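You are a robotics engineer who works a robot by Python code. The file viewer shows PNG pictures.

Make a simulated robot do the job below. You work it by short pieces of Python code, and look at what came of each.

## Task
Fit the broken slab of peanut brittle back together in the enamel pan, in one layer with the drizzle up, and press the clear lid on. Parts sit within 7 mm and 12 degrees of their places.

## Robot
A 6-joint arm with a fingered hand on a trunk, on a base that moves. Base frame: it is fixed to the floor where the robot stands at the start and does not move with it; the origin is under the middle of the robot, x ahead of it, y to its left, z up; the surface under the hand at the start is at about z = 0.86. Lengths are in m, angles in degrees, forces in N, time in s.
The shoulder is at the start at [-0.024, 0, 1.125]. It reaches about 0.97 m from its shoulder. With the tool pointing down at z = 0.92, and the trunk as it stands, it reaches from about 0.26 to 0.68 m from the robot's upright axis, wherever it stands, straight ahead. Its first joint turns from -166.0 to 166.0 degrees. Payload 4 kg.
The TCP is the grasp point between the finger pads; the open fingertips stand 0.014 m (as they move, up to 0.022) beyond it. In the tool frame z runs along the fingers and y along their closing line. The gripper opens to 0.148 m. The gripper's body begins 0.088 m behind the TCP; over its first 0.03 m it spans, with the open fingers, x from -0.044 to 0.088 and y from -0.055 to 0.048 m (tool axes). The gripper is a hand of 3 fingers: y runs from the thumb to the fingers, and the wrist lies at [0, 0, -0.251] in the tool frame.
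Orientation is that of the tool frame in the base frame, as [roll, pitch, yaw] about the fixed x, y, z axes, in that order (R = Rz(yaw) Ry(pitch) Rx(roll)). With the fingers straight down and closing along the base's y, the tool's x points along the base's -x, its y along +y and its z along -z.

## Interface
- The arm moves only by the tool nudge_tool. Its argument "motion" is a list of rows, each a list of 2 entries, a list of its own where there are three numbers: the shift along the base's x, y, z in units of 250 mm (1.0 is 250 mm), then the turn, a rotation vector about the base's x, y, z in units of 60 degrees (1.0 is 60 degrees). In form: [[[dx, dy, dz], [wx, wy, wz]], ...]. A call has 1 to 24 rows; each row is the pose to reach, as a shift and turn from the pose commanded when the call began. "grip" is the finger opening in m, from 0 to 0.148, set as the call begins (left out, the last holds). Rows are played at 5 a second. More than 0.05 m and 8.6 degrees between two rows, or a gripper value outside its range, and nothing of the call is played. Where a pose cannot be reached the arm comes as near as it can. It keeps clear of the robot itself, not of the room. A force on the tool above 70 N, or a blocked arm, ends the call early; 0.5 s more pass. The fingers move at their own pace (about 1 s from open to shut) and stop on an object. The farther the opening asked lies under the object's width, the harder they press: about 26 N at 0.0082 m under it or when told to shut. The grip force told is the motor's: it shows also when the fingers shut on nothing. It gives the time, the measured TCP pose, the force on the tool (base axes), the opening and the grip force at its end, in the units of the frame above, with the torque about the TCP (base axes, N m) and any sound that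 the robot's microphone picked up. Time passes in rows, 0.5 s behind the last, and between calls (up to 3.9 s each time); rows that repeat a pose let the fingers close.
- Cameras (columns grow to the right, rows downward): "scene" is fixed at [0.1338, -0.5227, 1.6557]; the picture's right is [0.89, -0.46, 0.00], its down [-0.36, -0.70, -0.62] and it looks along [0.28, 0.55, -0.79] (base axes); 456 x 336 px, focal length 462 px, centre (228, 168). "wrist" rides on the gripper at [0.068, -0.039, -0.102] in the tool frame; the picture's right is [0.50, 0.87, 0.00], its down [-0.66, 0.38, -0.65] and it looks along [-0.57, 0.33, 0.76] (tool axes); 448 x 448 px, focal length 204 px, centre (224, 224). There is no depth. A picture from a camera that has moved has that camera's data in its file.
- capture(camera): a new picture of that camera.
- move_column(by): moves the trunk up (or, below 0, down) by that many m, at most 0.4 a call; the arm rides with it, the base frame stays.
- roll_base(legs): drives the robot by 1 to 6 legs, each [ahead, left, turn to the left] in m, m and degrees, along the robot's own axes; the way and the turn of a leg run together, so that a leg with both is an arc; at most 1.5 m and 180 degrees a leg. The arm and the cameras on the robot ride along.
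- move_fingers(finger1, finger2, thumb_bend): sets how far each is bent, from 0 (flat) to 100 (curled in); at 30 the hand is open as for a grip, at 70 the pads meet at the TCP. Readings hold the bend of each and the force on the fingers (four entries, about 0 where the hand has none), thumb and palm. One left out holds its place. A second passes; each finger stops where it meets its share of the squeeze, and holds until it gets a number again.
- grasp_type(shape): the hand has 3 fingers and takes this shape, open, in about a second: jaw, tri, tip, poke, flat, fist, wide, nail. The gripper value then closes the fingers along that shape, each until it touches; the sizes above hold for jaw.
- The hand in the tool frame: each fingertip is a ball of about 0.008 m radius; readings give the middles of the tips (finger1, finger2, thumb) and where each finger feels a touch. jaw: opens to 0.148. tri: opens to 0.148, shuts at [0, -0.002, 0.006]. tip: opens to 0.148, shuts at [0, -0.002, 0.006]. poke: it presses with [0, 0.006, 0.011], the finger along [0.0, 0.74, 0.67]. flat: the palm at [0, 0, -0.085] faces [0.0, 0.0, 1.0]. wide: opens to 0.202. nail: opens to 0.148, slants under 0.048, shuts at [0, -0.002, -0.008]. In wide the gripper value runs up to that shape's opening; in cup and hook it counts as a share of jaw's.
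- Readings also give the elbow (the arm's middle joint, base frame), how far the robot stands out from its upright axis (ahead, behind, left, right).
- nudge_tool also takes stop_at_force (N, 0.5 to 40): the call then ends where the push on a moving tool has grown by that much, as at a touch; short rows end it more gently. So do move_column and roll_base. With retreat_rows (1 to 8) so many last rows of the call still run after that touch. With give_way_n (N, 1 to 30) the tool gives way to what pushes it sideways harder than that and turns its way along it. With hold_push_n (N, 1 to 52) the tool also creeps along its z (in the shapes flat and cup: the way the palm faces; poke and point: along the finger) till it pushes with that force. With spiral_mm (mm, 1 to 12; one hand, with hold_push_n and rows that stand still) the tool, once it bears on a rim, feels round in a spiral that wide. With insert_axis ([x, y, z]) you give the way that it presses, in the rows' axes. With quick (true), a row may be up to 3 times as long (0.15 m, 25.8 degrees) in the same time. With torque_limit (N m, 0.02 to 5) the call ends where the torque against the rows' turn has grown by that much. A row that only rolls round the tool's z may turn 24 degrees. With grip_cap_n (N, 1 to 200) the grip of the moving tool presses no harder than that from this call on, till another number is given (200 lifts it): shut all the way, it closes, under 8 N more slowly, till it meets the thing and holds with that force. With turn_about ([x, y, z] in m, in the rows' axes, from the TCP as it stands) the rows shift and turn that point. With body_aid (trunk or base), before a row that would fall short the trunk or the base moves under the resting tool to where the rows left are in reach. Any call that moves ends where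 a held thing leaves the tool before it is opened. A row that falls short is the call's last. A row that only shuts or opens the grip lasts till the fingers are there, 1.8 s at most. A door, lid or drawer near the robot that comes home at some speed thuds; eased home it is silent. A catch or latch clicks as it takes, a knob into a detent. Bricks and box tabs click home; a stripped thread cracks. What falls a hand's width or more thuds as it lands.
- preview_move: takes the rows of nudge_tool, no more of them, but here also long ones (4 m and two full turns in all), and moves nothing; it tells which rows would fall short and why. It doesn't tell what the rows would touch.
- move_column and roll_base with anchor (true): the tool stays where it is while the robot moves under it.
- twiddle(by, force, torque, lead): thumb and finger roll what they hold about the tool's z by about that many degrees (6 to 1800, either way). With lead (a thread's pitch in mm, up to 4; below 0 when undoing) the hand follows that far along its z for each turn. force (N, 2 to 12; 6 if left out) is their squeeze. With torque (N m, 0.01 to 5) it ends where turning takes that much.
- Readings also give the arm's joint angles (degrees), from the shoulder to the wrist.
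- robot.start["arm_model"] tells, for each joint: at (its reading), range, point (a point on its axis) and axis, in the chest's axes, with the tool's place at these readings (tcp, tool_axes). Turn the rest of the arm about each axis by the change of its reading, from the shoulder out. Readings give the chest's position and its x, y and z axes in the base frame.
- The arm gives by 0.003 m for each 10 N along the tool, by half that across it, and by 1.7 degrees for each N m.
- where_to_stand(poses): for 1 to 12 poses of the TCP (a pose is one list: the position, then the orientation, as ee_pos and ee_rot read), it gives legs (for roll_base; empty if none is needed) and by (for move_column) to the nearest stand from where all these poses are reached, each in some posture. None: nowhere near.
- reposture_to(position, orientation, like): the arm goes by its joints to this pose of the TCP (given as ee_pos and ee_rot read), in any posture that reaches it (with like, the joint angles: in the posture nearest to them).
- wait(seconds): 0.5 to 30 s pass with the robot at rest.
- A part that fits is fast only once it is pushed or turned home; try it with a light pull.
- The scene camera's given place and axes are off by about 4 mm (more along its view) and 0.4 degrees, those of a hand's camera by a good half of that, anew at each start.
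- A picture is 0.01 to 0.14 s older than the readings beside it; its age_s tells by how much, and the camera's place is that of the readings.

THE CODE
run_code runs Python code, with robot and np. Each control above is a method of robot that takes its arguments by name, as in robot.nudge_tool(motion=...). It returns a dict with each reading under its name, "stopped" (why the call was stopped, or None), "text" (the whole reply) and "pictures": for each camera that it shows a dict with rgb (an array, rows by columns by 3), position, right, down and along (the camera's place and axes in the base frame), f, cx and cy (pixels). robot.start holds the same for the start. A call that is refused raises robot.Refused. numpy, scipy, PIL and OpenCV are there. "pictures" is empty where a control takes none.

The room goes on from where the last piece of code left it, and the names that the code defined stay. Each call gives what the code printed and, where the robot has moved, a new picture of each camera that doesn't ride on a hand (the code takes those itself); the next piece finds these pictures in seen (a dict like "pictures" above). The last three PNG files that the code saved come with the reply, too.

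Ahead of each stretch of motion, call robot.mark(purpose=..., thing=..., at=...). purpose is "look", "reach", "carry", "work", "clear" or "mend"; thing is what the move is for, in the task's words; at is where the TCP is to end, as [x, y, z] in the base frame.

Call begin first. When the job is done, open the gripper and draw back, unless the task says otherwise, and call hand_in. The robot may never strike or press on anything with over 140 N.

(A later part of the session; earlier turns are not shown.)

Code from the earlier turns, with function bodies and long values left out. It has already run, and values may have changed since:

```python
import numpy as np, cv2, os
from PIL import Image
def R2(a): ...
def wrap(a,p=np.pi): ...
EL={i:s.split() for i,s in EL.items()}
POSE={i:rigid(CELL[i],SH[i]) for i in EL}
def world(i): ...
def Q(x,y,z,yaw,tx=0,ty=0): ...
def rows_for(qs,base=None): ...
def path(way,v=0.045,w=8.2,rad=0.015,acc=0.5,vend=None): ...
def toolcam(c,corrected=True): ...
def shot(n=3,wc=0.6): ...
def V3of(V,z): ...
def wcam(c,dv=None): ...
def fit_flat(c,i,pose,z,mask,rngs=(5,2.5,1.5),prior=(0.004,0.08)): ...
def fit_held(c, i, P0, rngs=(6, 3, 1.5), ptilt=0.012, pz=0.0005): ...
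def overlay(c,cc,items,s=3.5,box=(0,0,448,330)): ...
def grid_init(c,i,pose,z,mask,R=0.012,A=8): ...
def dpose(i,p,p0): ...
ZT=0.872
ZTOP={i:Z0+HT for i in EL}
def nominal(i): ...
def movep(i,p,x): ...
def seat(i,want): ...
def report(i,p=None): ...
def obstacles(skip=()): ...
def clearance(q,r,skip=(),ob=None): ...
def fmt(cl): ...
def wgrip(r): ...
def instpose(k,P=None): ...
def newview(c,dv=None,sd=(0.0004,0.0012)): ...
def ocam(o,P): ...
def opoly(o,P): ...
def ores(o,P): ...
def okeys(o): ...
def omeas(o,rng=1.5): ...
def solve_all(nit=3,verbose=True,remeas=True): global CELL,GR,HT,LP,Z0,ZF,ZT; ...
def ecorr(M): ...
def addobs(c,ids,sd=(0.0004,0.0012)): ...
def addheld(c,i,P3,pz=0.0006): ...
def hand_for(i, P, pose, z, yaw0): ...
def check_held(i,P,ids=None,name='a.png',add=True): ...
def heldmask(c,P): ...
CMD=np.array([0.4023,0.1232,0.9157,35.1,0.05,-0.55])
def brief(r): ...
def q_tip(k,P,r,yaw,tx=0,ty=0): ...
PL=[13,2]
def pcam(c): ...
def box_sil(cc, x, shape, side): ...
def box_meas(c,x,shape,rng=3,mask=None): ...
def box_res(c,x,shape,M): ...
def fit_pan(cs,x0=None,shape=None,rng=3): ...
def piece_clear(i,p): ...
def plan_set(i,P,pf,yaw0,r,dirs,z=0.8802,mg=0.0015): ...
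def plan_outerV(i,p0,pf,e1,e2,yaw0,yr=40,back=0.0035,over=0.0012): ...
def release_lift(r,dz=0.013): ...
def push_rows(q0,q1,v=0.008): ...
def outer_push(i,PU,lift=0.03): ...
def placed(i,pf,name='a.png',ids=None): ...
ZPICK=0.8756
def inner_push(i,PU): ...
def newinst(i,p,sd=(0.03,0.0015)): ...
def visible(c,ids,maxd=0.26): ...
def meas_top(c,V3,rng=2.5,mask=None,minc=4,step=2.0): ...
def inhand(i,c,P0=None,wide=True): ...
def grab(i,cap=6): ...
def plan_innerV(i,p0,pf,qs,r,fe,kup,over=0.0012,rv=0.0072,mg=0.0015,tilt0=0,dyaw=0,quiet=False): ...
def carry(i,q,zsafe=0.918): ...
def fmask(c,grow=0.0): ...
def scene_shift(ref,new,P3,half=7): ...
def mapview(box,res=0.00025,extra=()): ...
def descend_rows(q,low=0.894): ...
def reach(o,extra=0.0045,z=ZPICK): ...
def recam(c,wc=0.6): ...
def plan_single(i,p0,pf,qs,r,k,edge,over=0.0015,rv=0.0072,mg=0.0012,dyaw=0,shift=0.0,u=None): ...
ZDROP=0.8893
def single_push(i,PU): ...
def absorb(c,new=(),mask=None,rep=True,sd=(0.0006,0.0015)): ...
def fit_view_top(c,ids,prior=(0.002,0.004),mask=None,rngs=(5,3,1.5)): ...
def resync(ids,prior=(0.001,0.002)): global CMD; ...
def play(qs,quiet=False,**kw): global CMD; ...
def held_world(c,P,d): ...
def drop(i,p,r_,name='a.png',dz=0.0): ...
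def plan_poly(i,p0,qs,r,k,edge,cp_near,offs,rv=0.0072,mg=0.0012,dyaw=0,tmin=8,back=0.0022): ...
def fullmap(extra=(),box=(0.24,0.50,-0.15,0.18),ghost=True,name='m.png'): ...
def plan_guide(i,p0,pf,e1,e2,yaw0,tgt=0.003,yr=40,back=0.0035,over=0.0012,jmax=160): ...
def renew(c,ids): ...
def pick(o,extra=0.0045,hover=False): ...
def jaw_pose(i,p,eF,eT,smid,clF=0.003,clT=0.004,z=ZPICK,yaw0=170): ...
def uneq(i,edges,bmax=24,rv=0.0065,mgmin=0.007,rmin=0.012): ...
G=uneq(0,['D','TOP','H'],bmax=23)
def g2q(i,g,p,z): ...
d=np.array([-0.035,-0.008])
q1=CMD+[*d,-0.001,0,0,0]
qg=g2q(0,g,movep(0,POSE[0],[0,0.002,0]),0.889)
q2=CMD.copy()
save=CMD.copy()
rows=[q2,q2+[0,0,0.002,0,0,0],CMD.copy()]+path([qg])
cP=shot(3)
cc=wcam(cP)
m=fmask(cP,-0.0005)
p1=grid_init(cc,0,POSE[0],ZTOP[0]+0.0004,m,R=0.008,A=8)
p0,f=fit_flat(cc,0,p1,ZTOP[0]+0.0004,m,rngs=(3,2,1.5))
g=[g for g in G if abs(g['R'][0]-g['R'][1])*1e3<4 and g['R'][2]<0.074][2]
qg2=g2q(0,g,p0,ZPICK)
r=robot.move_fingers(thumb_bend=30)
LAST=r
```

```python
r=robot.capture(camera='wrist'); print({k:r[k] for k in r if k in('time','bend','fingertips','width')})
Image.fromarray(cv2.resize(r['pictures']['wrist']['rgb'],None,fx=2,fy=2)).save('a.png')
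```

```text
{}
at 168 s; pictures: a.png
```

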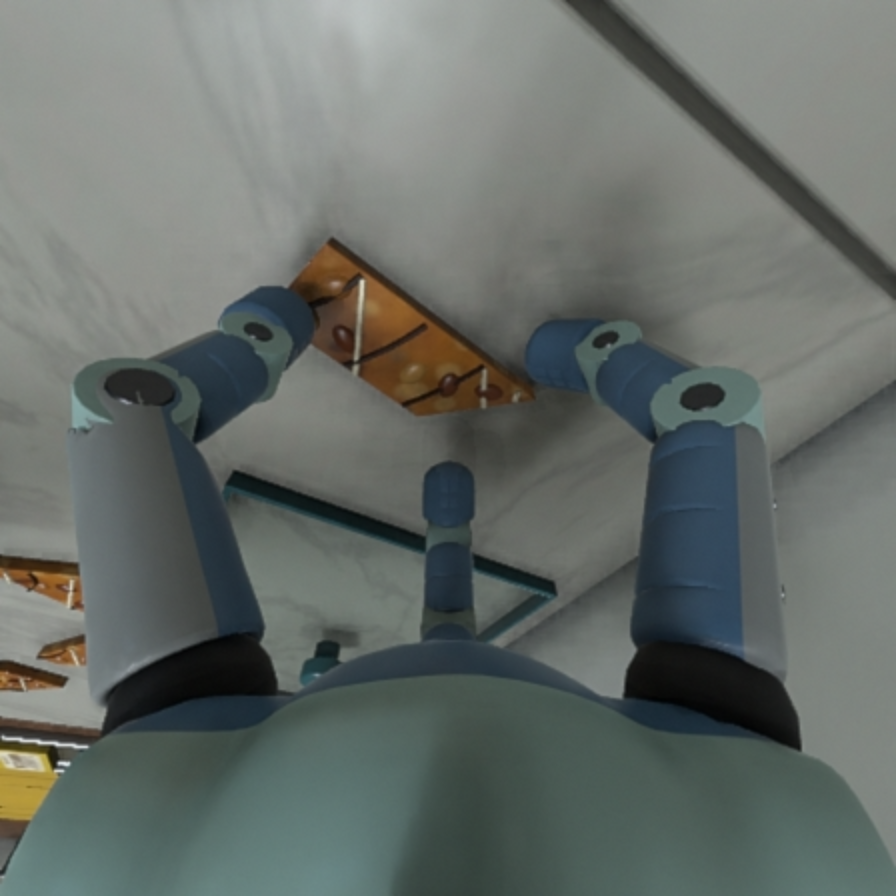

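```python
r=robot.move_fingers(thumb_bend=30); LAST=r; brief(r); print(r['fingertips']); print(r['text'][:300])
```

```text
t 169.8 stop None cmd [0.6566, 0.2694, 0.8946, 88.5664, 0.0, 0.0] err [0.1, -0.1, -0.8, 0.0, 0.2, -0.3] F [0.1, -0.6, 0.6] w 0.0727 gf 0.1 bend [55.0, 55.0, 47.0] ff [0.0, 0.1, 0.1, 0.0, 0.0, 0.0] j7 15.2
[[0.031, 0.0176, 0.0061], [-0.0313, 0.0178, 0.0066], [0.0002, -0.0635, 0.0076]]
time: 169.8
ee_pos: [0.6567, 0.2693, 0.8938]
ee_rot: [179.7, -0.2, 88.6]
force: [0.1, -0.6, 0.6]
mean force: [0.08, 0.06, 0.27]
moment: [-0.02, 0.0, 0.0]
width: 0.0727
grasp_force: 0.1
shape: fingers
bend: [55.0, 55.0, 47.0]
finger forces: [0.0, 0.1, 0.1, 0.0, 0.0, 0.0]
fingertips: [[0.031, 0.0176,
at 170 s; pictures: scene
```

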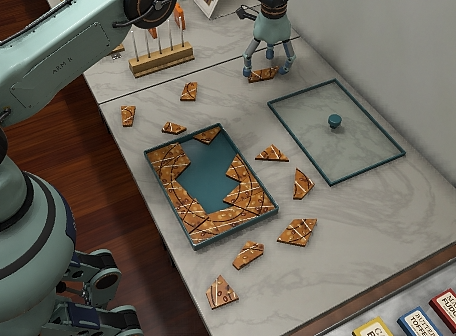

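```python
r=robot.move_fingers(thumb_bend=22); LAST=r; brief(r); print(r['fingertips'])
```

```text
t 171.1 stop None cmd [0.6566, 0.2694, 0.8946, 88.5664, 0.0, 0.0] err [0.0, -0.1, -0.8, 0.0, 0.2, -0.2] F [-0.1, -1.0, -0.2] w 0.0881 gf 0.1 bend [55.0, 55.0, 35.0] ff [0.0, 0.0, 0.0, 0.0, 0.1, 0.0] j7 15.2
[[0.031, 0.0176, 0.0061], [-0.0313, 0.0178, 0.0066], [-0.0003, -0.0808, 0.0043]]
at 171 s; pictures: scene
```

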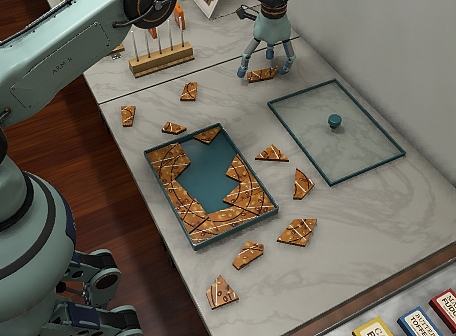

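```python
r=play([qg2+[0,0,0.010,0,0,0],qg2+[0,0,0.004,0,0,0],qg2+[0,0,0.0003,0,0,0]]); print(r['fingertips'])
cP=shot(3); cc=wcam(cP); Image.fromarray(overlay(cP,cc,[(V3of(world(0),ZTOP[0]),(0,255,0),None)],3)).save('a.png')
```

```text
t 172.2 stop None cmd [0.6566, 0.2694, 0.8759, 88.5664, 0.0, 0.0] err [-0.4, -0.4, 0.2, 0.0, 0.2, -0.2] F [0.1, -0.2, -0.1] w 0.0977 gf 0.0 bend [55.0, 55.0, 32.0] ff [0.0, 0.0, 0.0, 0.0, 0.0, 0.0] j7 15.2
[[0.031, 0.0176, 0.0061], [-0.0313, 0.0178, 0.0066], [-0.0001, -0.0908, 0.0021]]
at 172 s; pictures: scene, a.png
```

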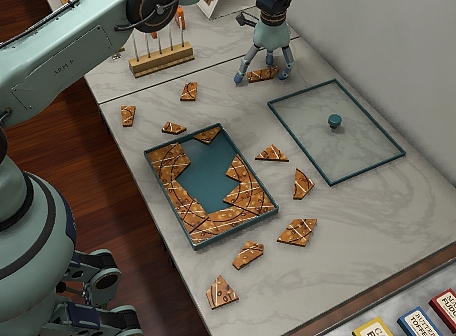

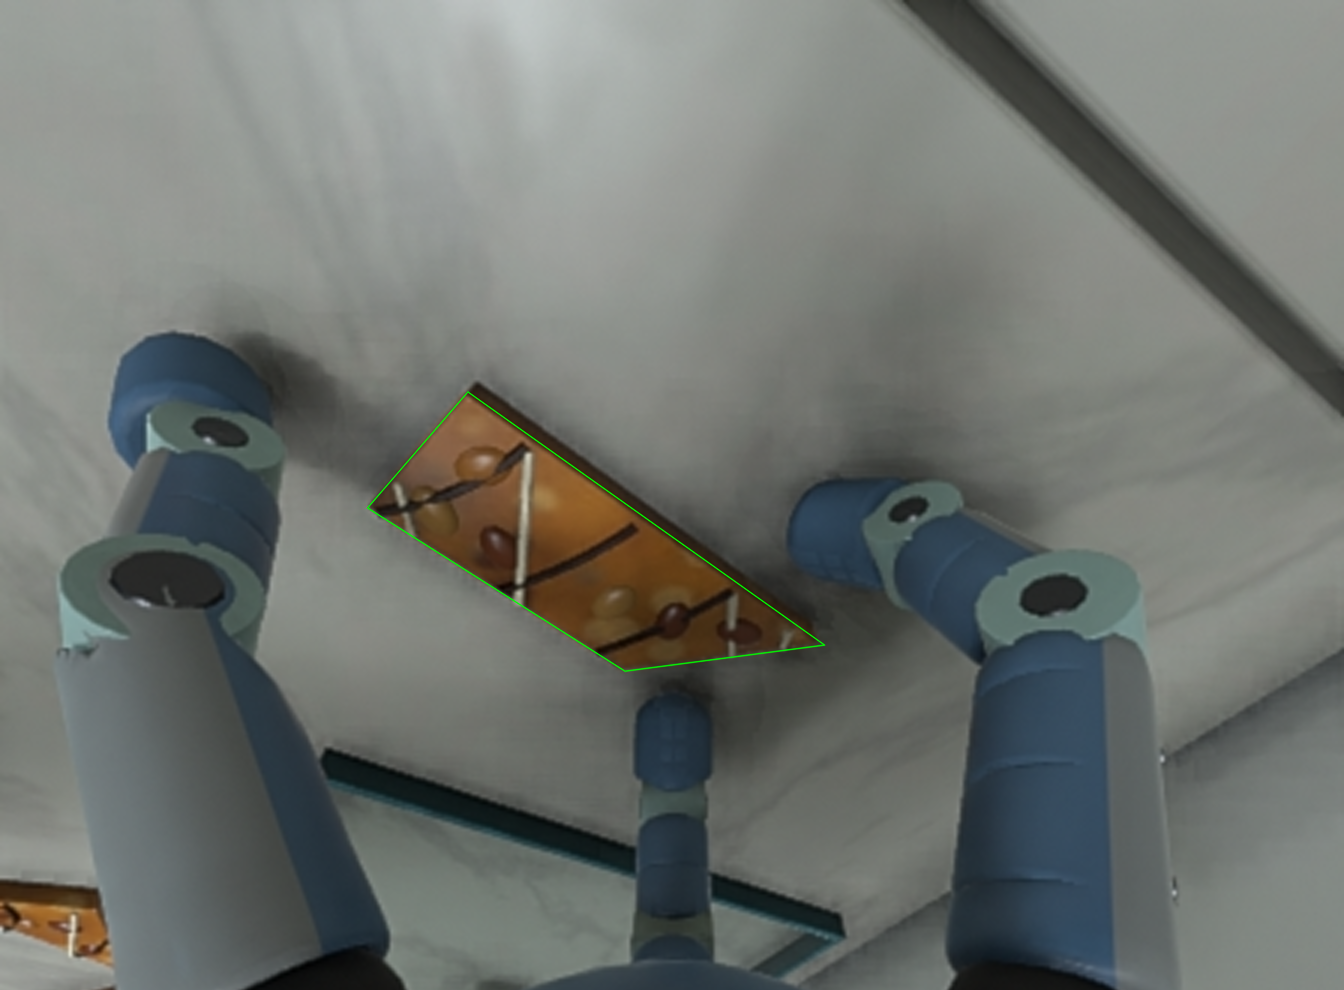

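```python
r=grab(0)
cG=shot(3); PH,inf=inhand(0,cG)
Image.fromarray(overlay(cG,toolcam(cG),[(PH,(0,255,255),inf['M'])],4,(50,80,350,280))).save('b.png')
```

```text
t 173.7 stop None cmd [0.6566, 0.2694, 0.8759, 88.5664, 0.0, 0.0] err [-0.4, -0.4, 0.1, 0.0, 0.2, -0.3] F [0.1, -0.5, -0.6] w 0.0648 gf 5.9 bend [62.0, 60.0, 44.0] ff [4.7, 7.4, 0.0, 0.0, 7.3, 0.0] j7 15.2
    touch: [[0.0138, 0.0116, 0.0059], [-0.0178, 0.0107, 0.0062], [-0.0025, -0.0536, 0.006]]
[[0.0205, 0.0125, 0.0065], [-0.0219, 0.0136, 0.0061], [0.0003, -0.0599, 0.0064]]
  in hand 0 [ 1.09  7.31  0.1  -1.29  3.21 -2.65] 107 0.38 z [7.7 9.7 8.8 6.2]
at 174 s; pictures: scene, b.png
```

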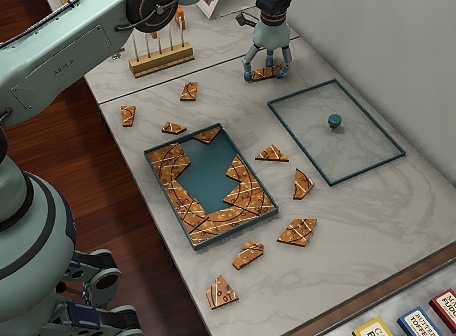

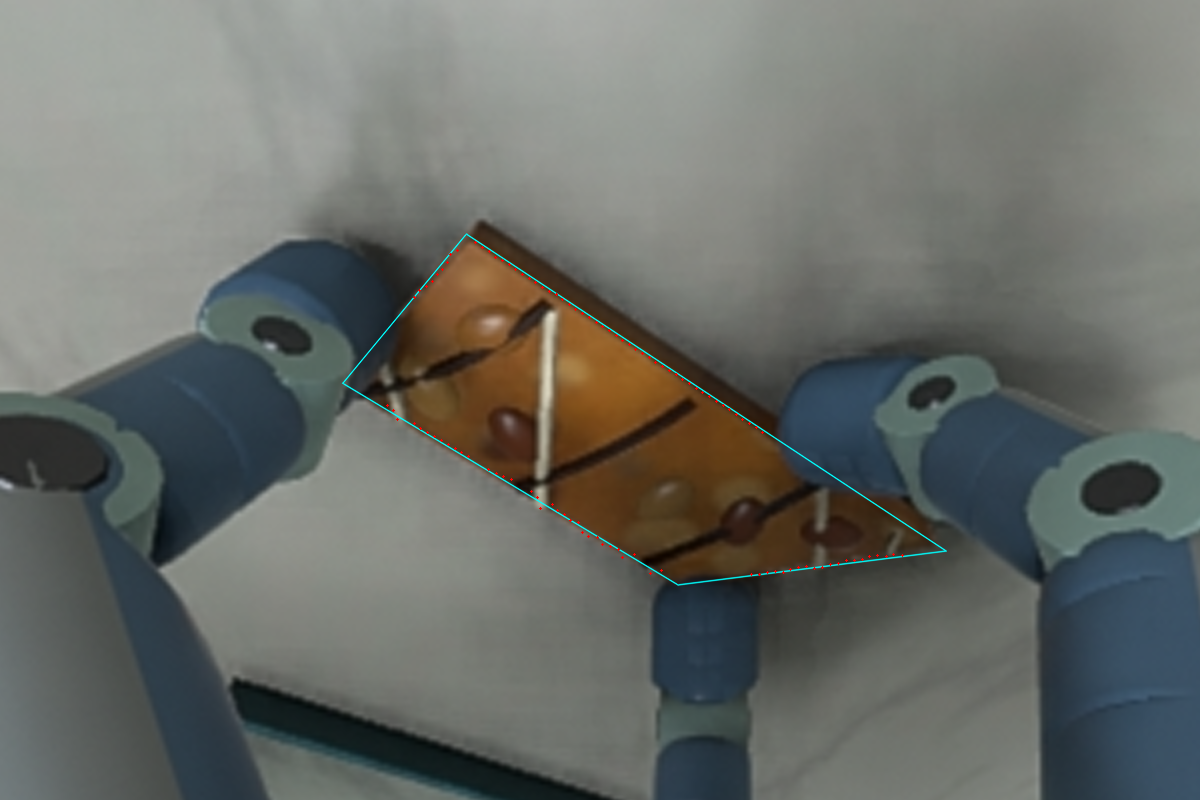

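```python
P0=PH.copy(); P0[:,2]=0.0085
PH,inf=fit_held(cG,0,P0,rngs=(4,3,2,1.5),ptilt=0.004); print(inf['d'],inf['n'],inf['med'],(PH*1e3).round(1))
Image.fromarray(overlay(cG,toolcam(cG),[(PH,(0,255,255),inf['M'])],4,(50,80,350,280))).save('b.png')
T=np.array(LAST['fingertips'])[:,:2]
for k,e in enumerate(['D','TOP','H']):
    a=EL[0].index(e); A,B=PH[a,:2],PH[(a+1)%4,:2]; t=(B-A)/np.linalg.norm(B-A); print(e,'along %.1f of %.1f dist %.1f'%((T[k]-A)@t*1e3,np.linalg.norm(B-A)*1e3,abs((T[k]-A)@[-t[1],t[0]])*1e3))
```

```text
[-0.28 -0.01  0.04 -1.63  2.4  -0.24] 107 0.39 [[ 20.1 -48.1   8.7]
 [-11.9 -56.9  10.3]
 [-21.2   8.1   8.8]
 [ 11.7  43.8   6.4]]
D along 31.9 of 92.2 dist 5.9
TOP along 3.6 of 48.5 dist 4.2
H along 22.2 of 33.2 dist 6.1
at 174 s; pictures: b.png
```

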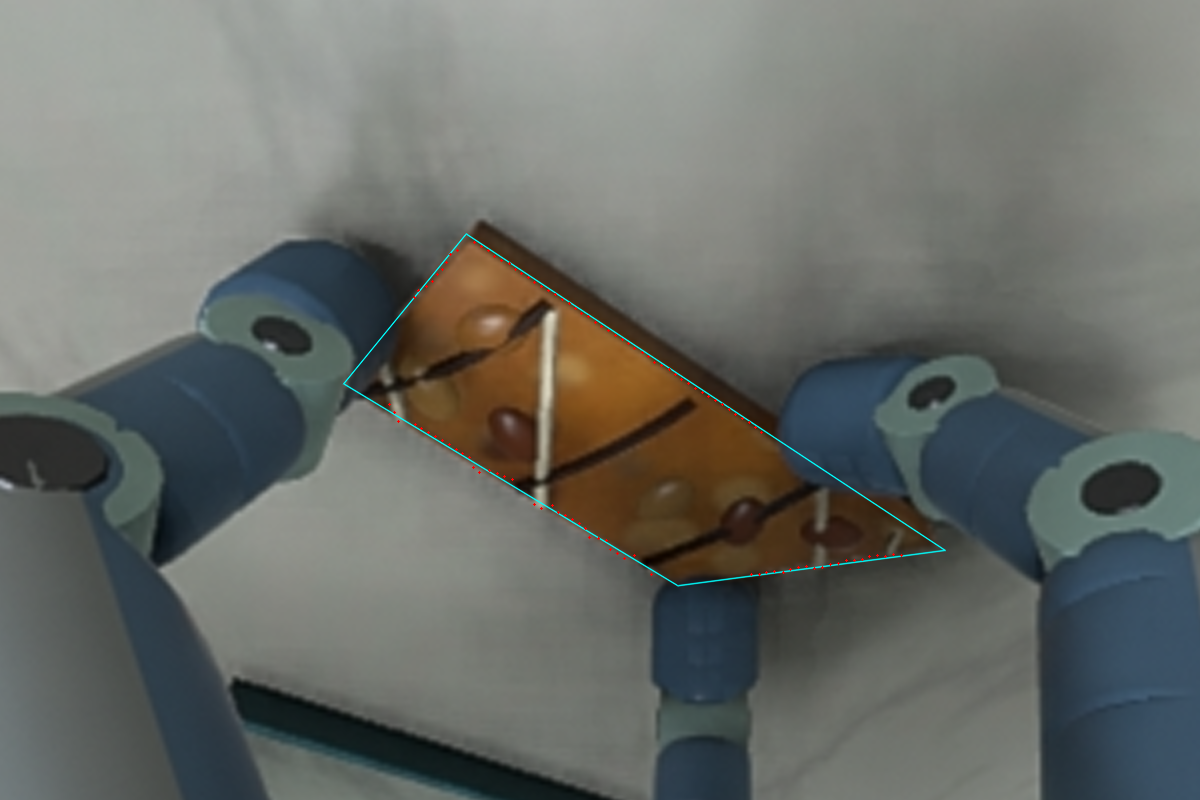

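```python
robot.mark(purpose='carry',thing='brittle piece 0',at=[0.42,0.075,0.889])
r=play([CMD+[0,0,0.002,0,0,0],CMD+[0,0,0.006,0,0,0]]); print(r['fingertips'])
cG=shot(3); PH1,inf=fit_held(cG,0,PH,rngs=(3,2,1.5),ptilt=0.012); print(inf['d'],inf['n'],inf['med'],(PH1*1e3).round(1))
Image.fromarray(overlay(cG,toolcam(cG),[(PH1,(0,255,255),inf['M'])],4,(50,80,350,280))).save('b.png')
```

```text
t 174.6 stop None cmd [0.6566, 0.2694, 0.8819, 88.5664, 0.0, 0.0] err [-0.3, -0.0, -0.5, 0.0, 0.2, -0.3] F [0.5, 0.8, 0.1] w 0.0649 gf 5.8 bend [62.0, 60.0, 44.0] ff [4.8, 7.7, 0.0, 0.0, 7.2, 0.1] j7 15.2
    touch: [[0.0135, 0.0116, 0.0061], [-0.0184, 0.0108, 0.0061], [-0.0019, -0.0539, 0.0058]]
[[0.0195, 0.0133, 0.0058], [-0.0227, 0.0155, 0.0059], [-0.0001, -0.0592, 0.0067]]
[-0.1  -0.02 -0.   -0.26 -0.01  0.1 ] 100 0.41 [[ 20.1 -48.1   8.8]
 [-11.9 -56.9  10.5]
 [-21.4   8.1   8.7]
 [ 11.5  43.8   6.2]]
at 175 s; pictures: scene, b.png
```

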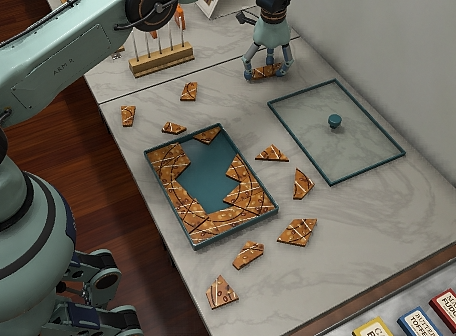

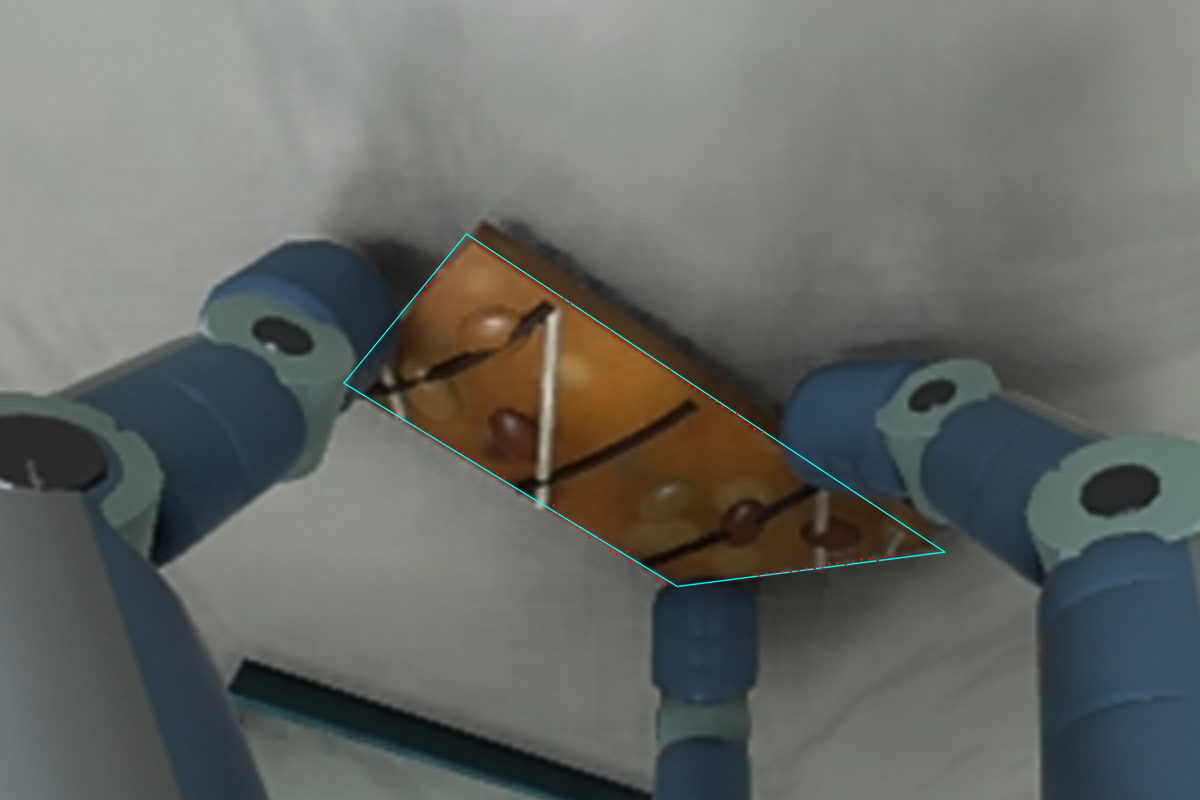

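```python
PH=PH1.copy(); R3=np.linalg.norm(np.array(LAST['fingertips'])[:,:2],axis=1); print(R3)
def clear3(q,R,ob): return [clearance(q,R[k],ob=ob)[k] for k in range(3)]
pf=seat(0,{3:0,'TOP':0}); ob=obstacles([0]); keep=POSE[0],ZTOP[0]; RES=[]
for z in (0.8808,0.885,ZDROP):
  for a in (170,180,190,200):
    u=np.array([np.cos(np.radians(a)),np.sin(np.radians(a))])
    for s in np.arange(0.004,0.07,0.001):
        p=movep(0,pf,[*(u*s),0]); q=hand_for(0,PH,p,z,140); cl=clear3(q,R3+[0.001,0.001,0.012],ob)
        if min(d for d,_ in cl)>0.0018 and piece_clear(0,p)>0.003: break
    else: continue
    print(z,a,round(s*1e3),fmt(cl)); POSE[0]=p; ZTOP[0]=ZT; PU=plan_outerV(0,p,pf,'D','H',q[3],yr=70); RES.append((z,a,p,q,PU))
POSE[0],ZTOP[0]=keep
```

```text
[0.02360381 0.02748709 0.05920008]
0.8808 170 29 [(11.0, 18), (1.9, 'TOP'), (36.2, 1)]
0.8808 180 29 [(14.2, 18), (2.2, 'TOP'), (33.0, 16)]
  outerV yaw 75 r 24 fingers (0, 1) miss 12.8 between 2.9 mg 16.5 clear 2.4 len 29.0
0.8808 190 29 [(17.0, 18), (1.8, 'TOP'), (30.9, 16)]
  outerV yaw 187 r 20 fingers (1, 2) miss 5.1 between 5.5 mg 8.4 clear 3.4 len 29.0
0.8808 200 43 [(23.5, 2), (2.0, 3), (16.3, 16)]
  outerV yaw 183 r 22 fingers (1, 2) miss 0.5 between 6.2 mg 7.4 clear 2.6 len 43.0
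0.885 170 25 [(11.1, 18), (2.1, 'TOP'), (35.1, 3)]
0.885 180 25 [(14.2, 18), (2.3, 'TOP'), (35.6, 3)]
  outerV yaw 71 r 22 fingers (0, 1) miss 10.0 between 2.4 mg 12.3 clear 2.5 len 25.0
0.885 190 25 [(17.0, 18), (2.1, 'TOP'), (35.3, 16)]
  outerV yaw 183 r 20 fingers (1, 2) miss 2.6 between 6.2 mg 6.1 clear 2.2 len 25.0
0.885 200 32 [(23.9, 18), (2.0, 3), (27.9, 16)]
  outerV yaw 183 r 22 fingers (1, 2) miss 0.5 between 6.2 mg 7.4 clear 3.7 len 32.0
0.8893 170 20 [(12.7, 18), (1.8, 'TOP'), (31.3, 3)]
  outerV yaw 79 r 30 fingers (0, 1) miss 16.0 between 3.1 mg 8.0 clear 2.1 len 20.0
0.8893 180 20 [(15.3, 18), (2.0, 'TOP'), (31.7, 3)]
  outerV yaw 191 r 24 fingers (1, 2) miss 9.8 between 4.2 mg 14.0 clear 2.3 len 20.0
0.8893 190 20 [(17.5, 18), (1.8, 'TOP'), (31.8, 3)]
  outerV yaw 183 r 20 fingers (1, 2) miss 2.6 between 6.2 mg 6.1 clear 3.4 len 20.0
0.8893 200 21 [(20.2, 18), (1.9, 'TOP'), (32.5, 3)]
  outerV yaw 183 r 22 fingers (1, 2) miss 0.5 between 6.2 mg 7.4 clear 4.5 len 21.0
at 175 s; pictures: none, as the robot has not moved
```

```python
z,a,p,q,PU=[x for x in RES if x[0]==0.8808 and x[1]==190][0]; q=q.copy(); q[2]=0.8813
r=carry(0,q); c,PH,p=check_held(0,PH,add=False); print(LAST['fingertips'])
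```

```text
t 177.6 stop None cmd [0.4013, 0.0625, 0.8813, 137.2227, 0.0, 0.0] err [0.7, 0.0, -0.2, -0.2, 0.4, 0.1] F [0.7, -0.1, 0.3] w 0.0655 gf 5.8 bend [62.0, 60.0, 44.0] ff [4.6, 8.1, 0.1, 0.0, 6.6, 0.0] j7 -55.7
    touch: [[0.0135, 0.012, 0.0058], [-0.019, 0.0101, 0.0063], [-0.0015, -0.0538, 0.0061]]
  in hand 0 [-0.66  0.63 -0.23 -1.19  0.04  0.47] 108 0.33 z [9.  9.2 7.9 7.1]
  see 13 [-0.18 -0.04  0.19] [0.23 0.13 0.12] 88 0.33
  see 2 [-0.54  0.19 -0.09] [0.21 0.11 0.13] 60 0.31
  see 1 [-0.21 -0.31 -0.02] [0.33 0.08 0.16] 24 0.25
  see 16 [ 0.03 -0.38  0.38] [0.84 0.47 0.32] 32 0.21
  see 9 [ 0.97 -1.03 -1.34] [0.45 0.67 0.2 ] 24 0.38
  see 8 [ 1.04 -1.16  0.26] [1.43 0.55 0.52] 21 0.22
  see 3 [ 0.06 -0.32  0.08] [0.49 0.13 0.14] 66 0.41
  see 18 [-0.8   0.44 -0.25] [0.7  0.18 0.27] 43 0.22
 piece 0 off nominal [-26.7   -7.63  -0.58] gaps {'TOP': [27.6, 27.1], 3: [13.9, 13.3]}
[[0.0198, 0.0131, 0.0056], [-0.0227, 0.0155, 0.0059], [-0.0001, -0.0592, 0.0067]]
at 178 s; pictures: scene, a.png
```

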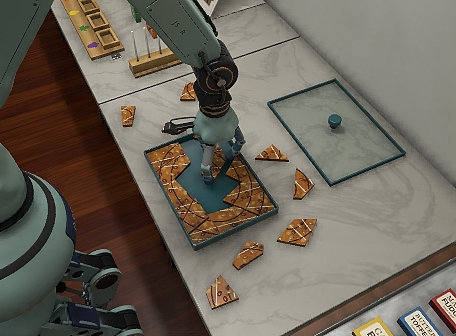

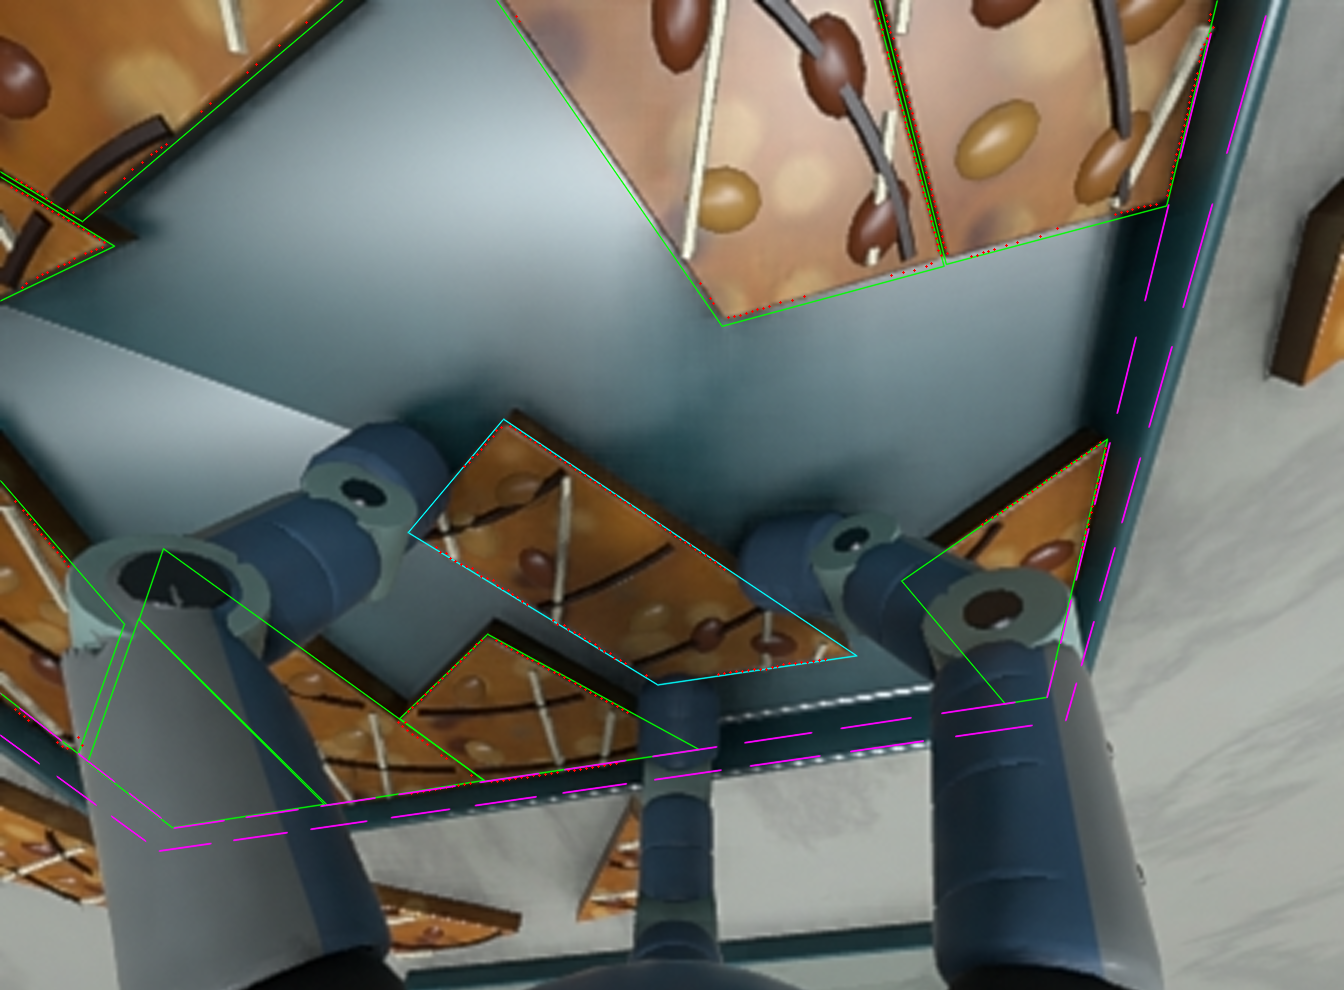

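```python
r=robot.move_fingers(thumb_bend=36); LAST=r; brief(r); print(r['fingertips'])
ZTOP[0]=ZT; c=shot(3); cc=wcam(c); m=fmask(c,-0.0005)
p1,f=fit_flat(cc,0,p,ZT,m,rngs=(5,3,2,1.5)); print(dpose(0,p1,p),f['sd'],f['n'],f['med']); POSE[0]=p1
Image.fromarray(overlay(c,cc,[(V3of(world(0),ZT),(0,255,0),f['M'])],4,(50,80,350,280))).save('b.png')
PU=plan_outerV(0,p1,seat(0,{3:-0.3,'TOP':0}),'D','H',CMD[3],yr=70)
```

```text
t 178.7 stop None cmd [0.4013, 0.0625, 0.8813, 137.2227, 0.0, 0.0] err [0.7, 0.0, 0.2, -0.2, 0.4, 0.1] F [-0.2, 0.4, 0.0] w 0.0668 gf 0.5 bend [64.0, 64.0, 41.0] ff [0.5, 0.6, 0.1, 0.0, 0.0, 0.0] j7 -55.6
    touch: [[0.0096, 0.0084, 0.0071], [-0.0106, 0.0096, 0.0069], -]
[[0.015, 0.0121, 0.0033], [-0.0175, 0.011, 0.0053], [-0.0002, -0.0682, 0.0059]]
[-1.46 -0.8  -1.84] [1.15 0.29 0.42] 15 1.04
  outerV yaw 183 r 18 fingers (1, 2) miss 3.0 between 5.5 mg 6.0 clear 2.6 len 29.6
at 179 s; pictures: scene, b.png
```

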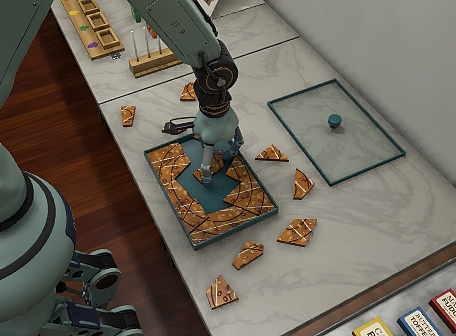

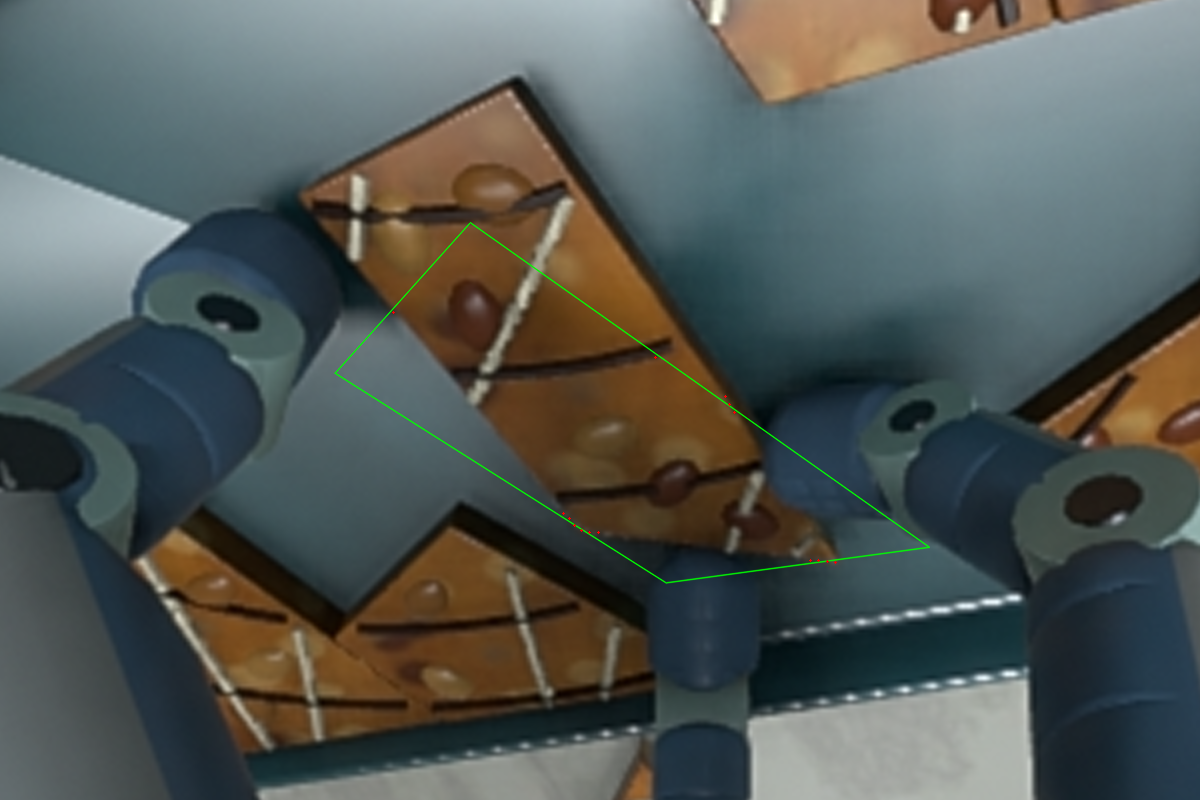

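```python
robot.mark(purpose='clear',thing='brittle piece 0',at=[float(CMD[0]),float(CMD[1]),0.895])
try:
    r=play([CMD+[0.0006,0.0006,0.004,0,0,0],CMD+[0.001,0.001,0.0137,0,0,0]]); print(r['fingertips'])
except RuntimeError as e: print(e)
c=shot(3); cc=wcam(c); m=fmask(c,-0.0005)
Image.fromarray(overlay(c,cc,[(V3of(world(j),ZT),(0,255,0),None) for j in PL],3)).save('a.png')
```

```text
t 179.6 stop stopped in row 2: the held thing left the tool; the commanded pose is now the measured one cmd [0.4023, 0.0635, 0.895, 137.2227, 0.0, 0.0] err [0.6, -0.7, -9.0, -0.2, 0.4, 0.1] F [-0.6, 0.0, 0.2] w 0.07 gf 0.0 bend [65.0, 65.0, 38.0] ff [0.1, 0.0, 0.1, 0.0, 0.1, 0.0] j7 -55.4
stopped: stopped in row 2: the held thing left the tool; the commanded pose is now the measured one
at 180 s; pictures: scene, a.png
```

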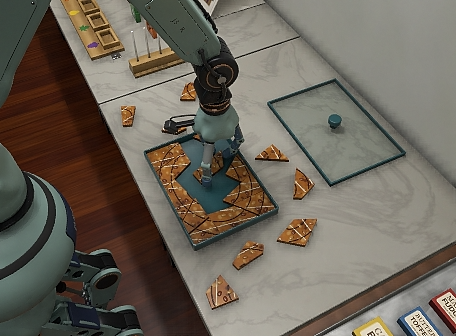

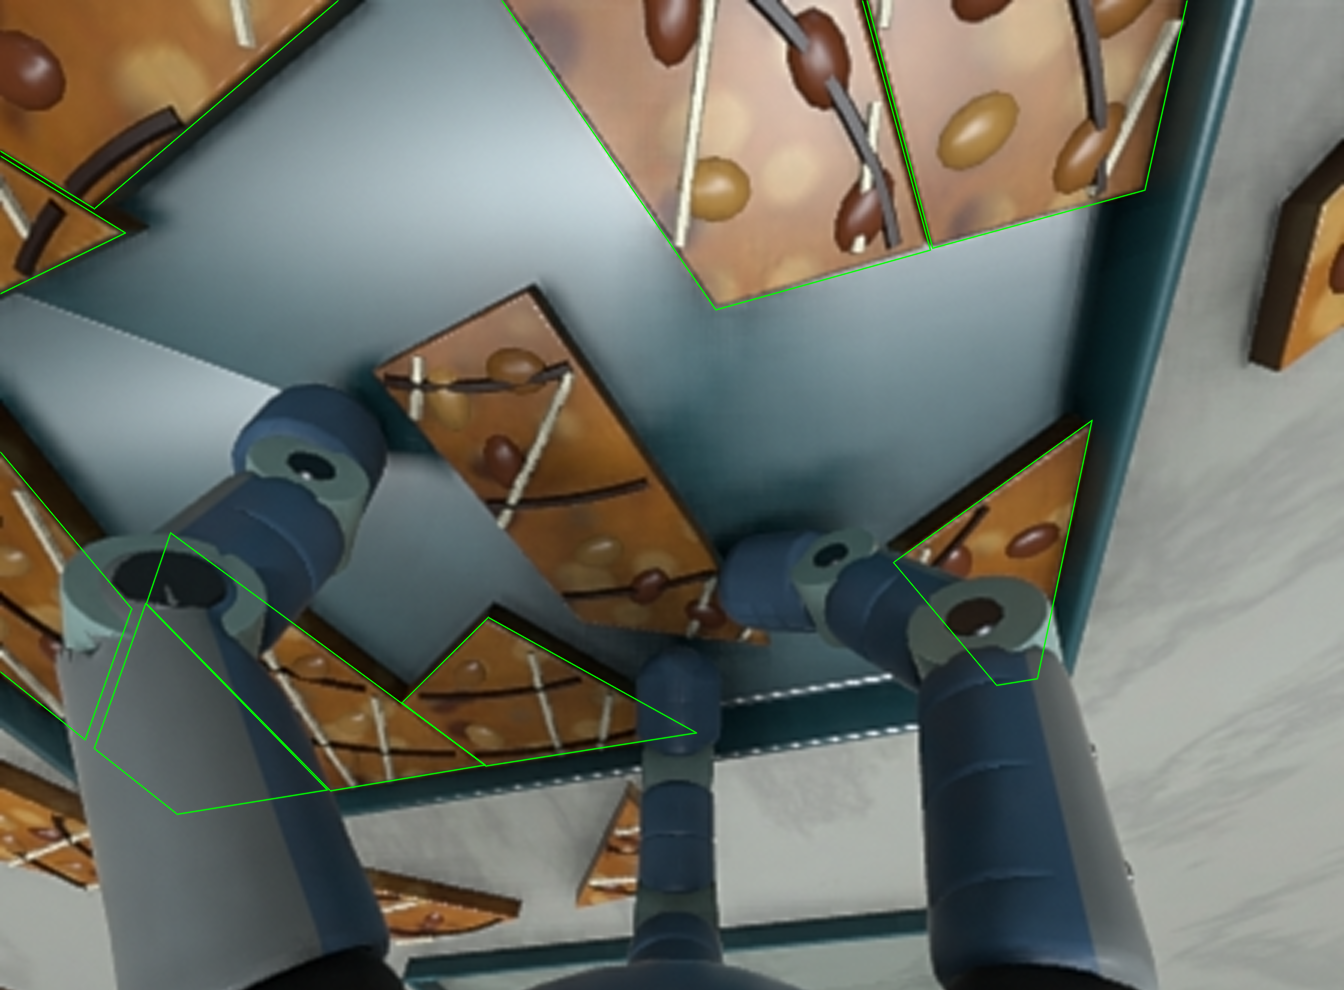

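```python
c=resync([13,2,1,16,3,18,8]); cc=wcam(c); m=fmask(c,-0.0005)
p1=grid_init(cc,0,movep(0,p,[-0.014,0,np.radians(-22)]),ZT,m,R=0.016,A=14); p1,f=fit_flat(cc,0,p1,ZT,m,rngs=(4,3,2,1.5)); print(dpose(0,p1,p),f['sd'],f['n'],f['med']); POSE[0]=p1; report(0)
Image.fromarray(overlay(c,cc,[(V3of(world(j),ZT),(0,255,0),f['M'] if j==0 else None) for j in PL+[0]],3)).save('a.png')
fullmap()
```

```text
resync [ 0.72  0.39 -0.33 -1.49  5.87 -2.66] [0.22 0.29 0.09 1.82 1.7  0.57] 0.47
  CMD [  0.4032   0.063    0.8856 136.8761   0.2527   0.4397]
[-14.04  -3.54 -21.05] [0.15 0.07 0.07] 145 0.36
 piece 0 off nominal [-40.75 -11.17 -21.63] gaps {'TOP': [43.8, 25.8], 3: [36.6, 12.7]}
at 180 s; pictures: a.png, m.png
```

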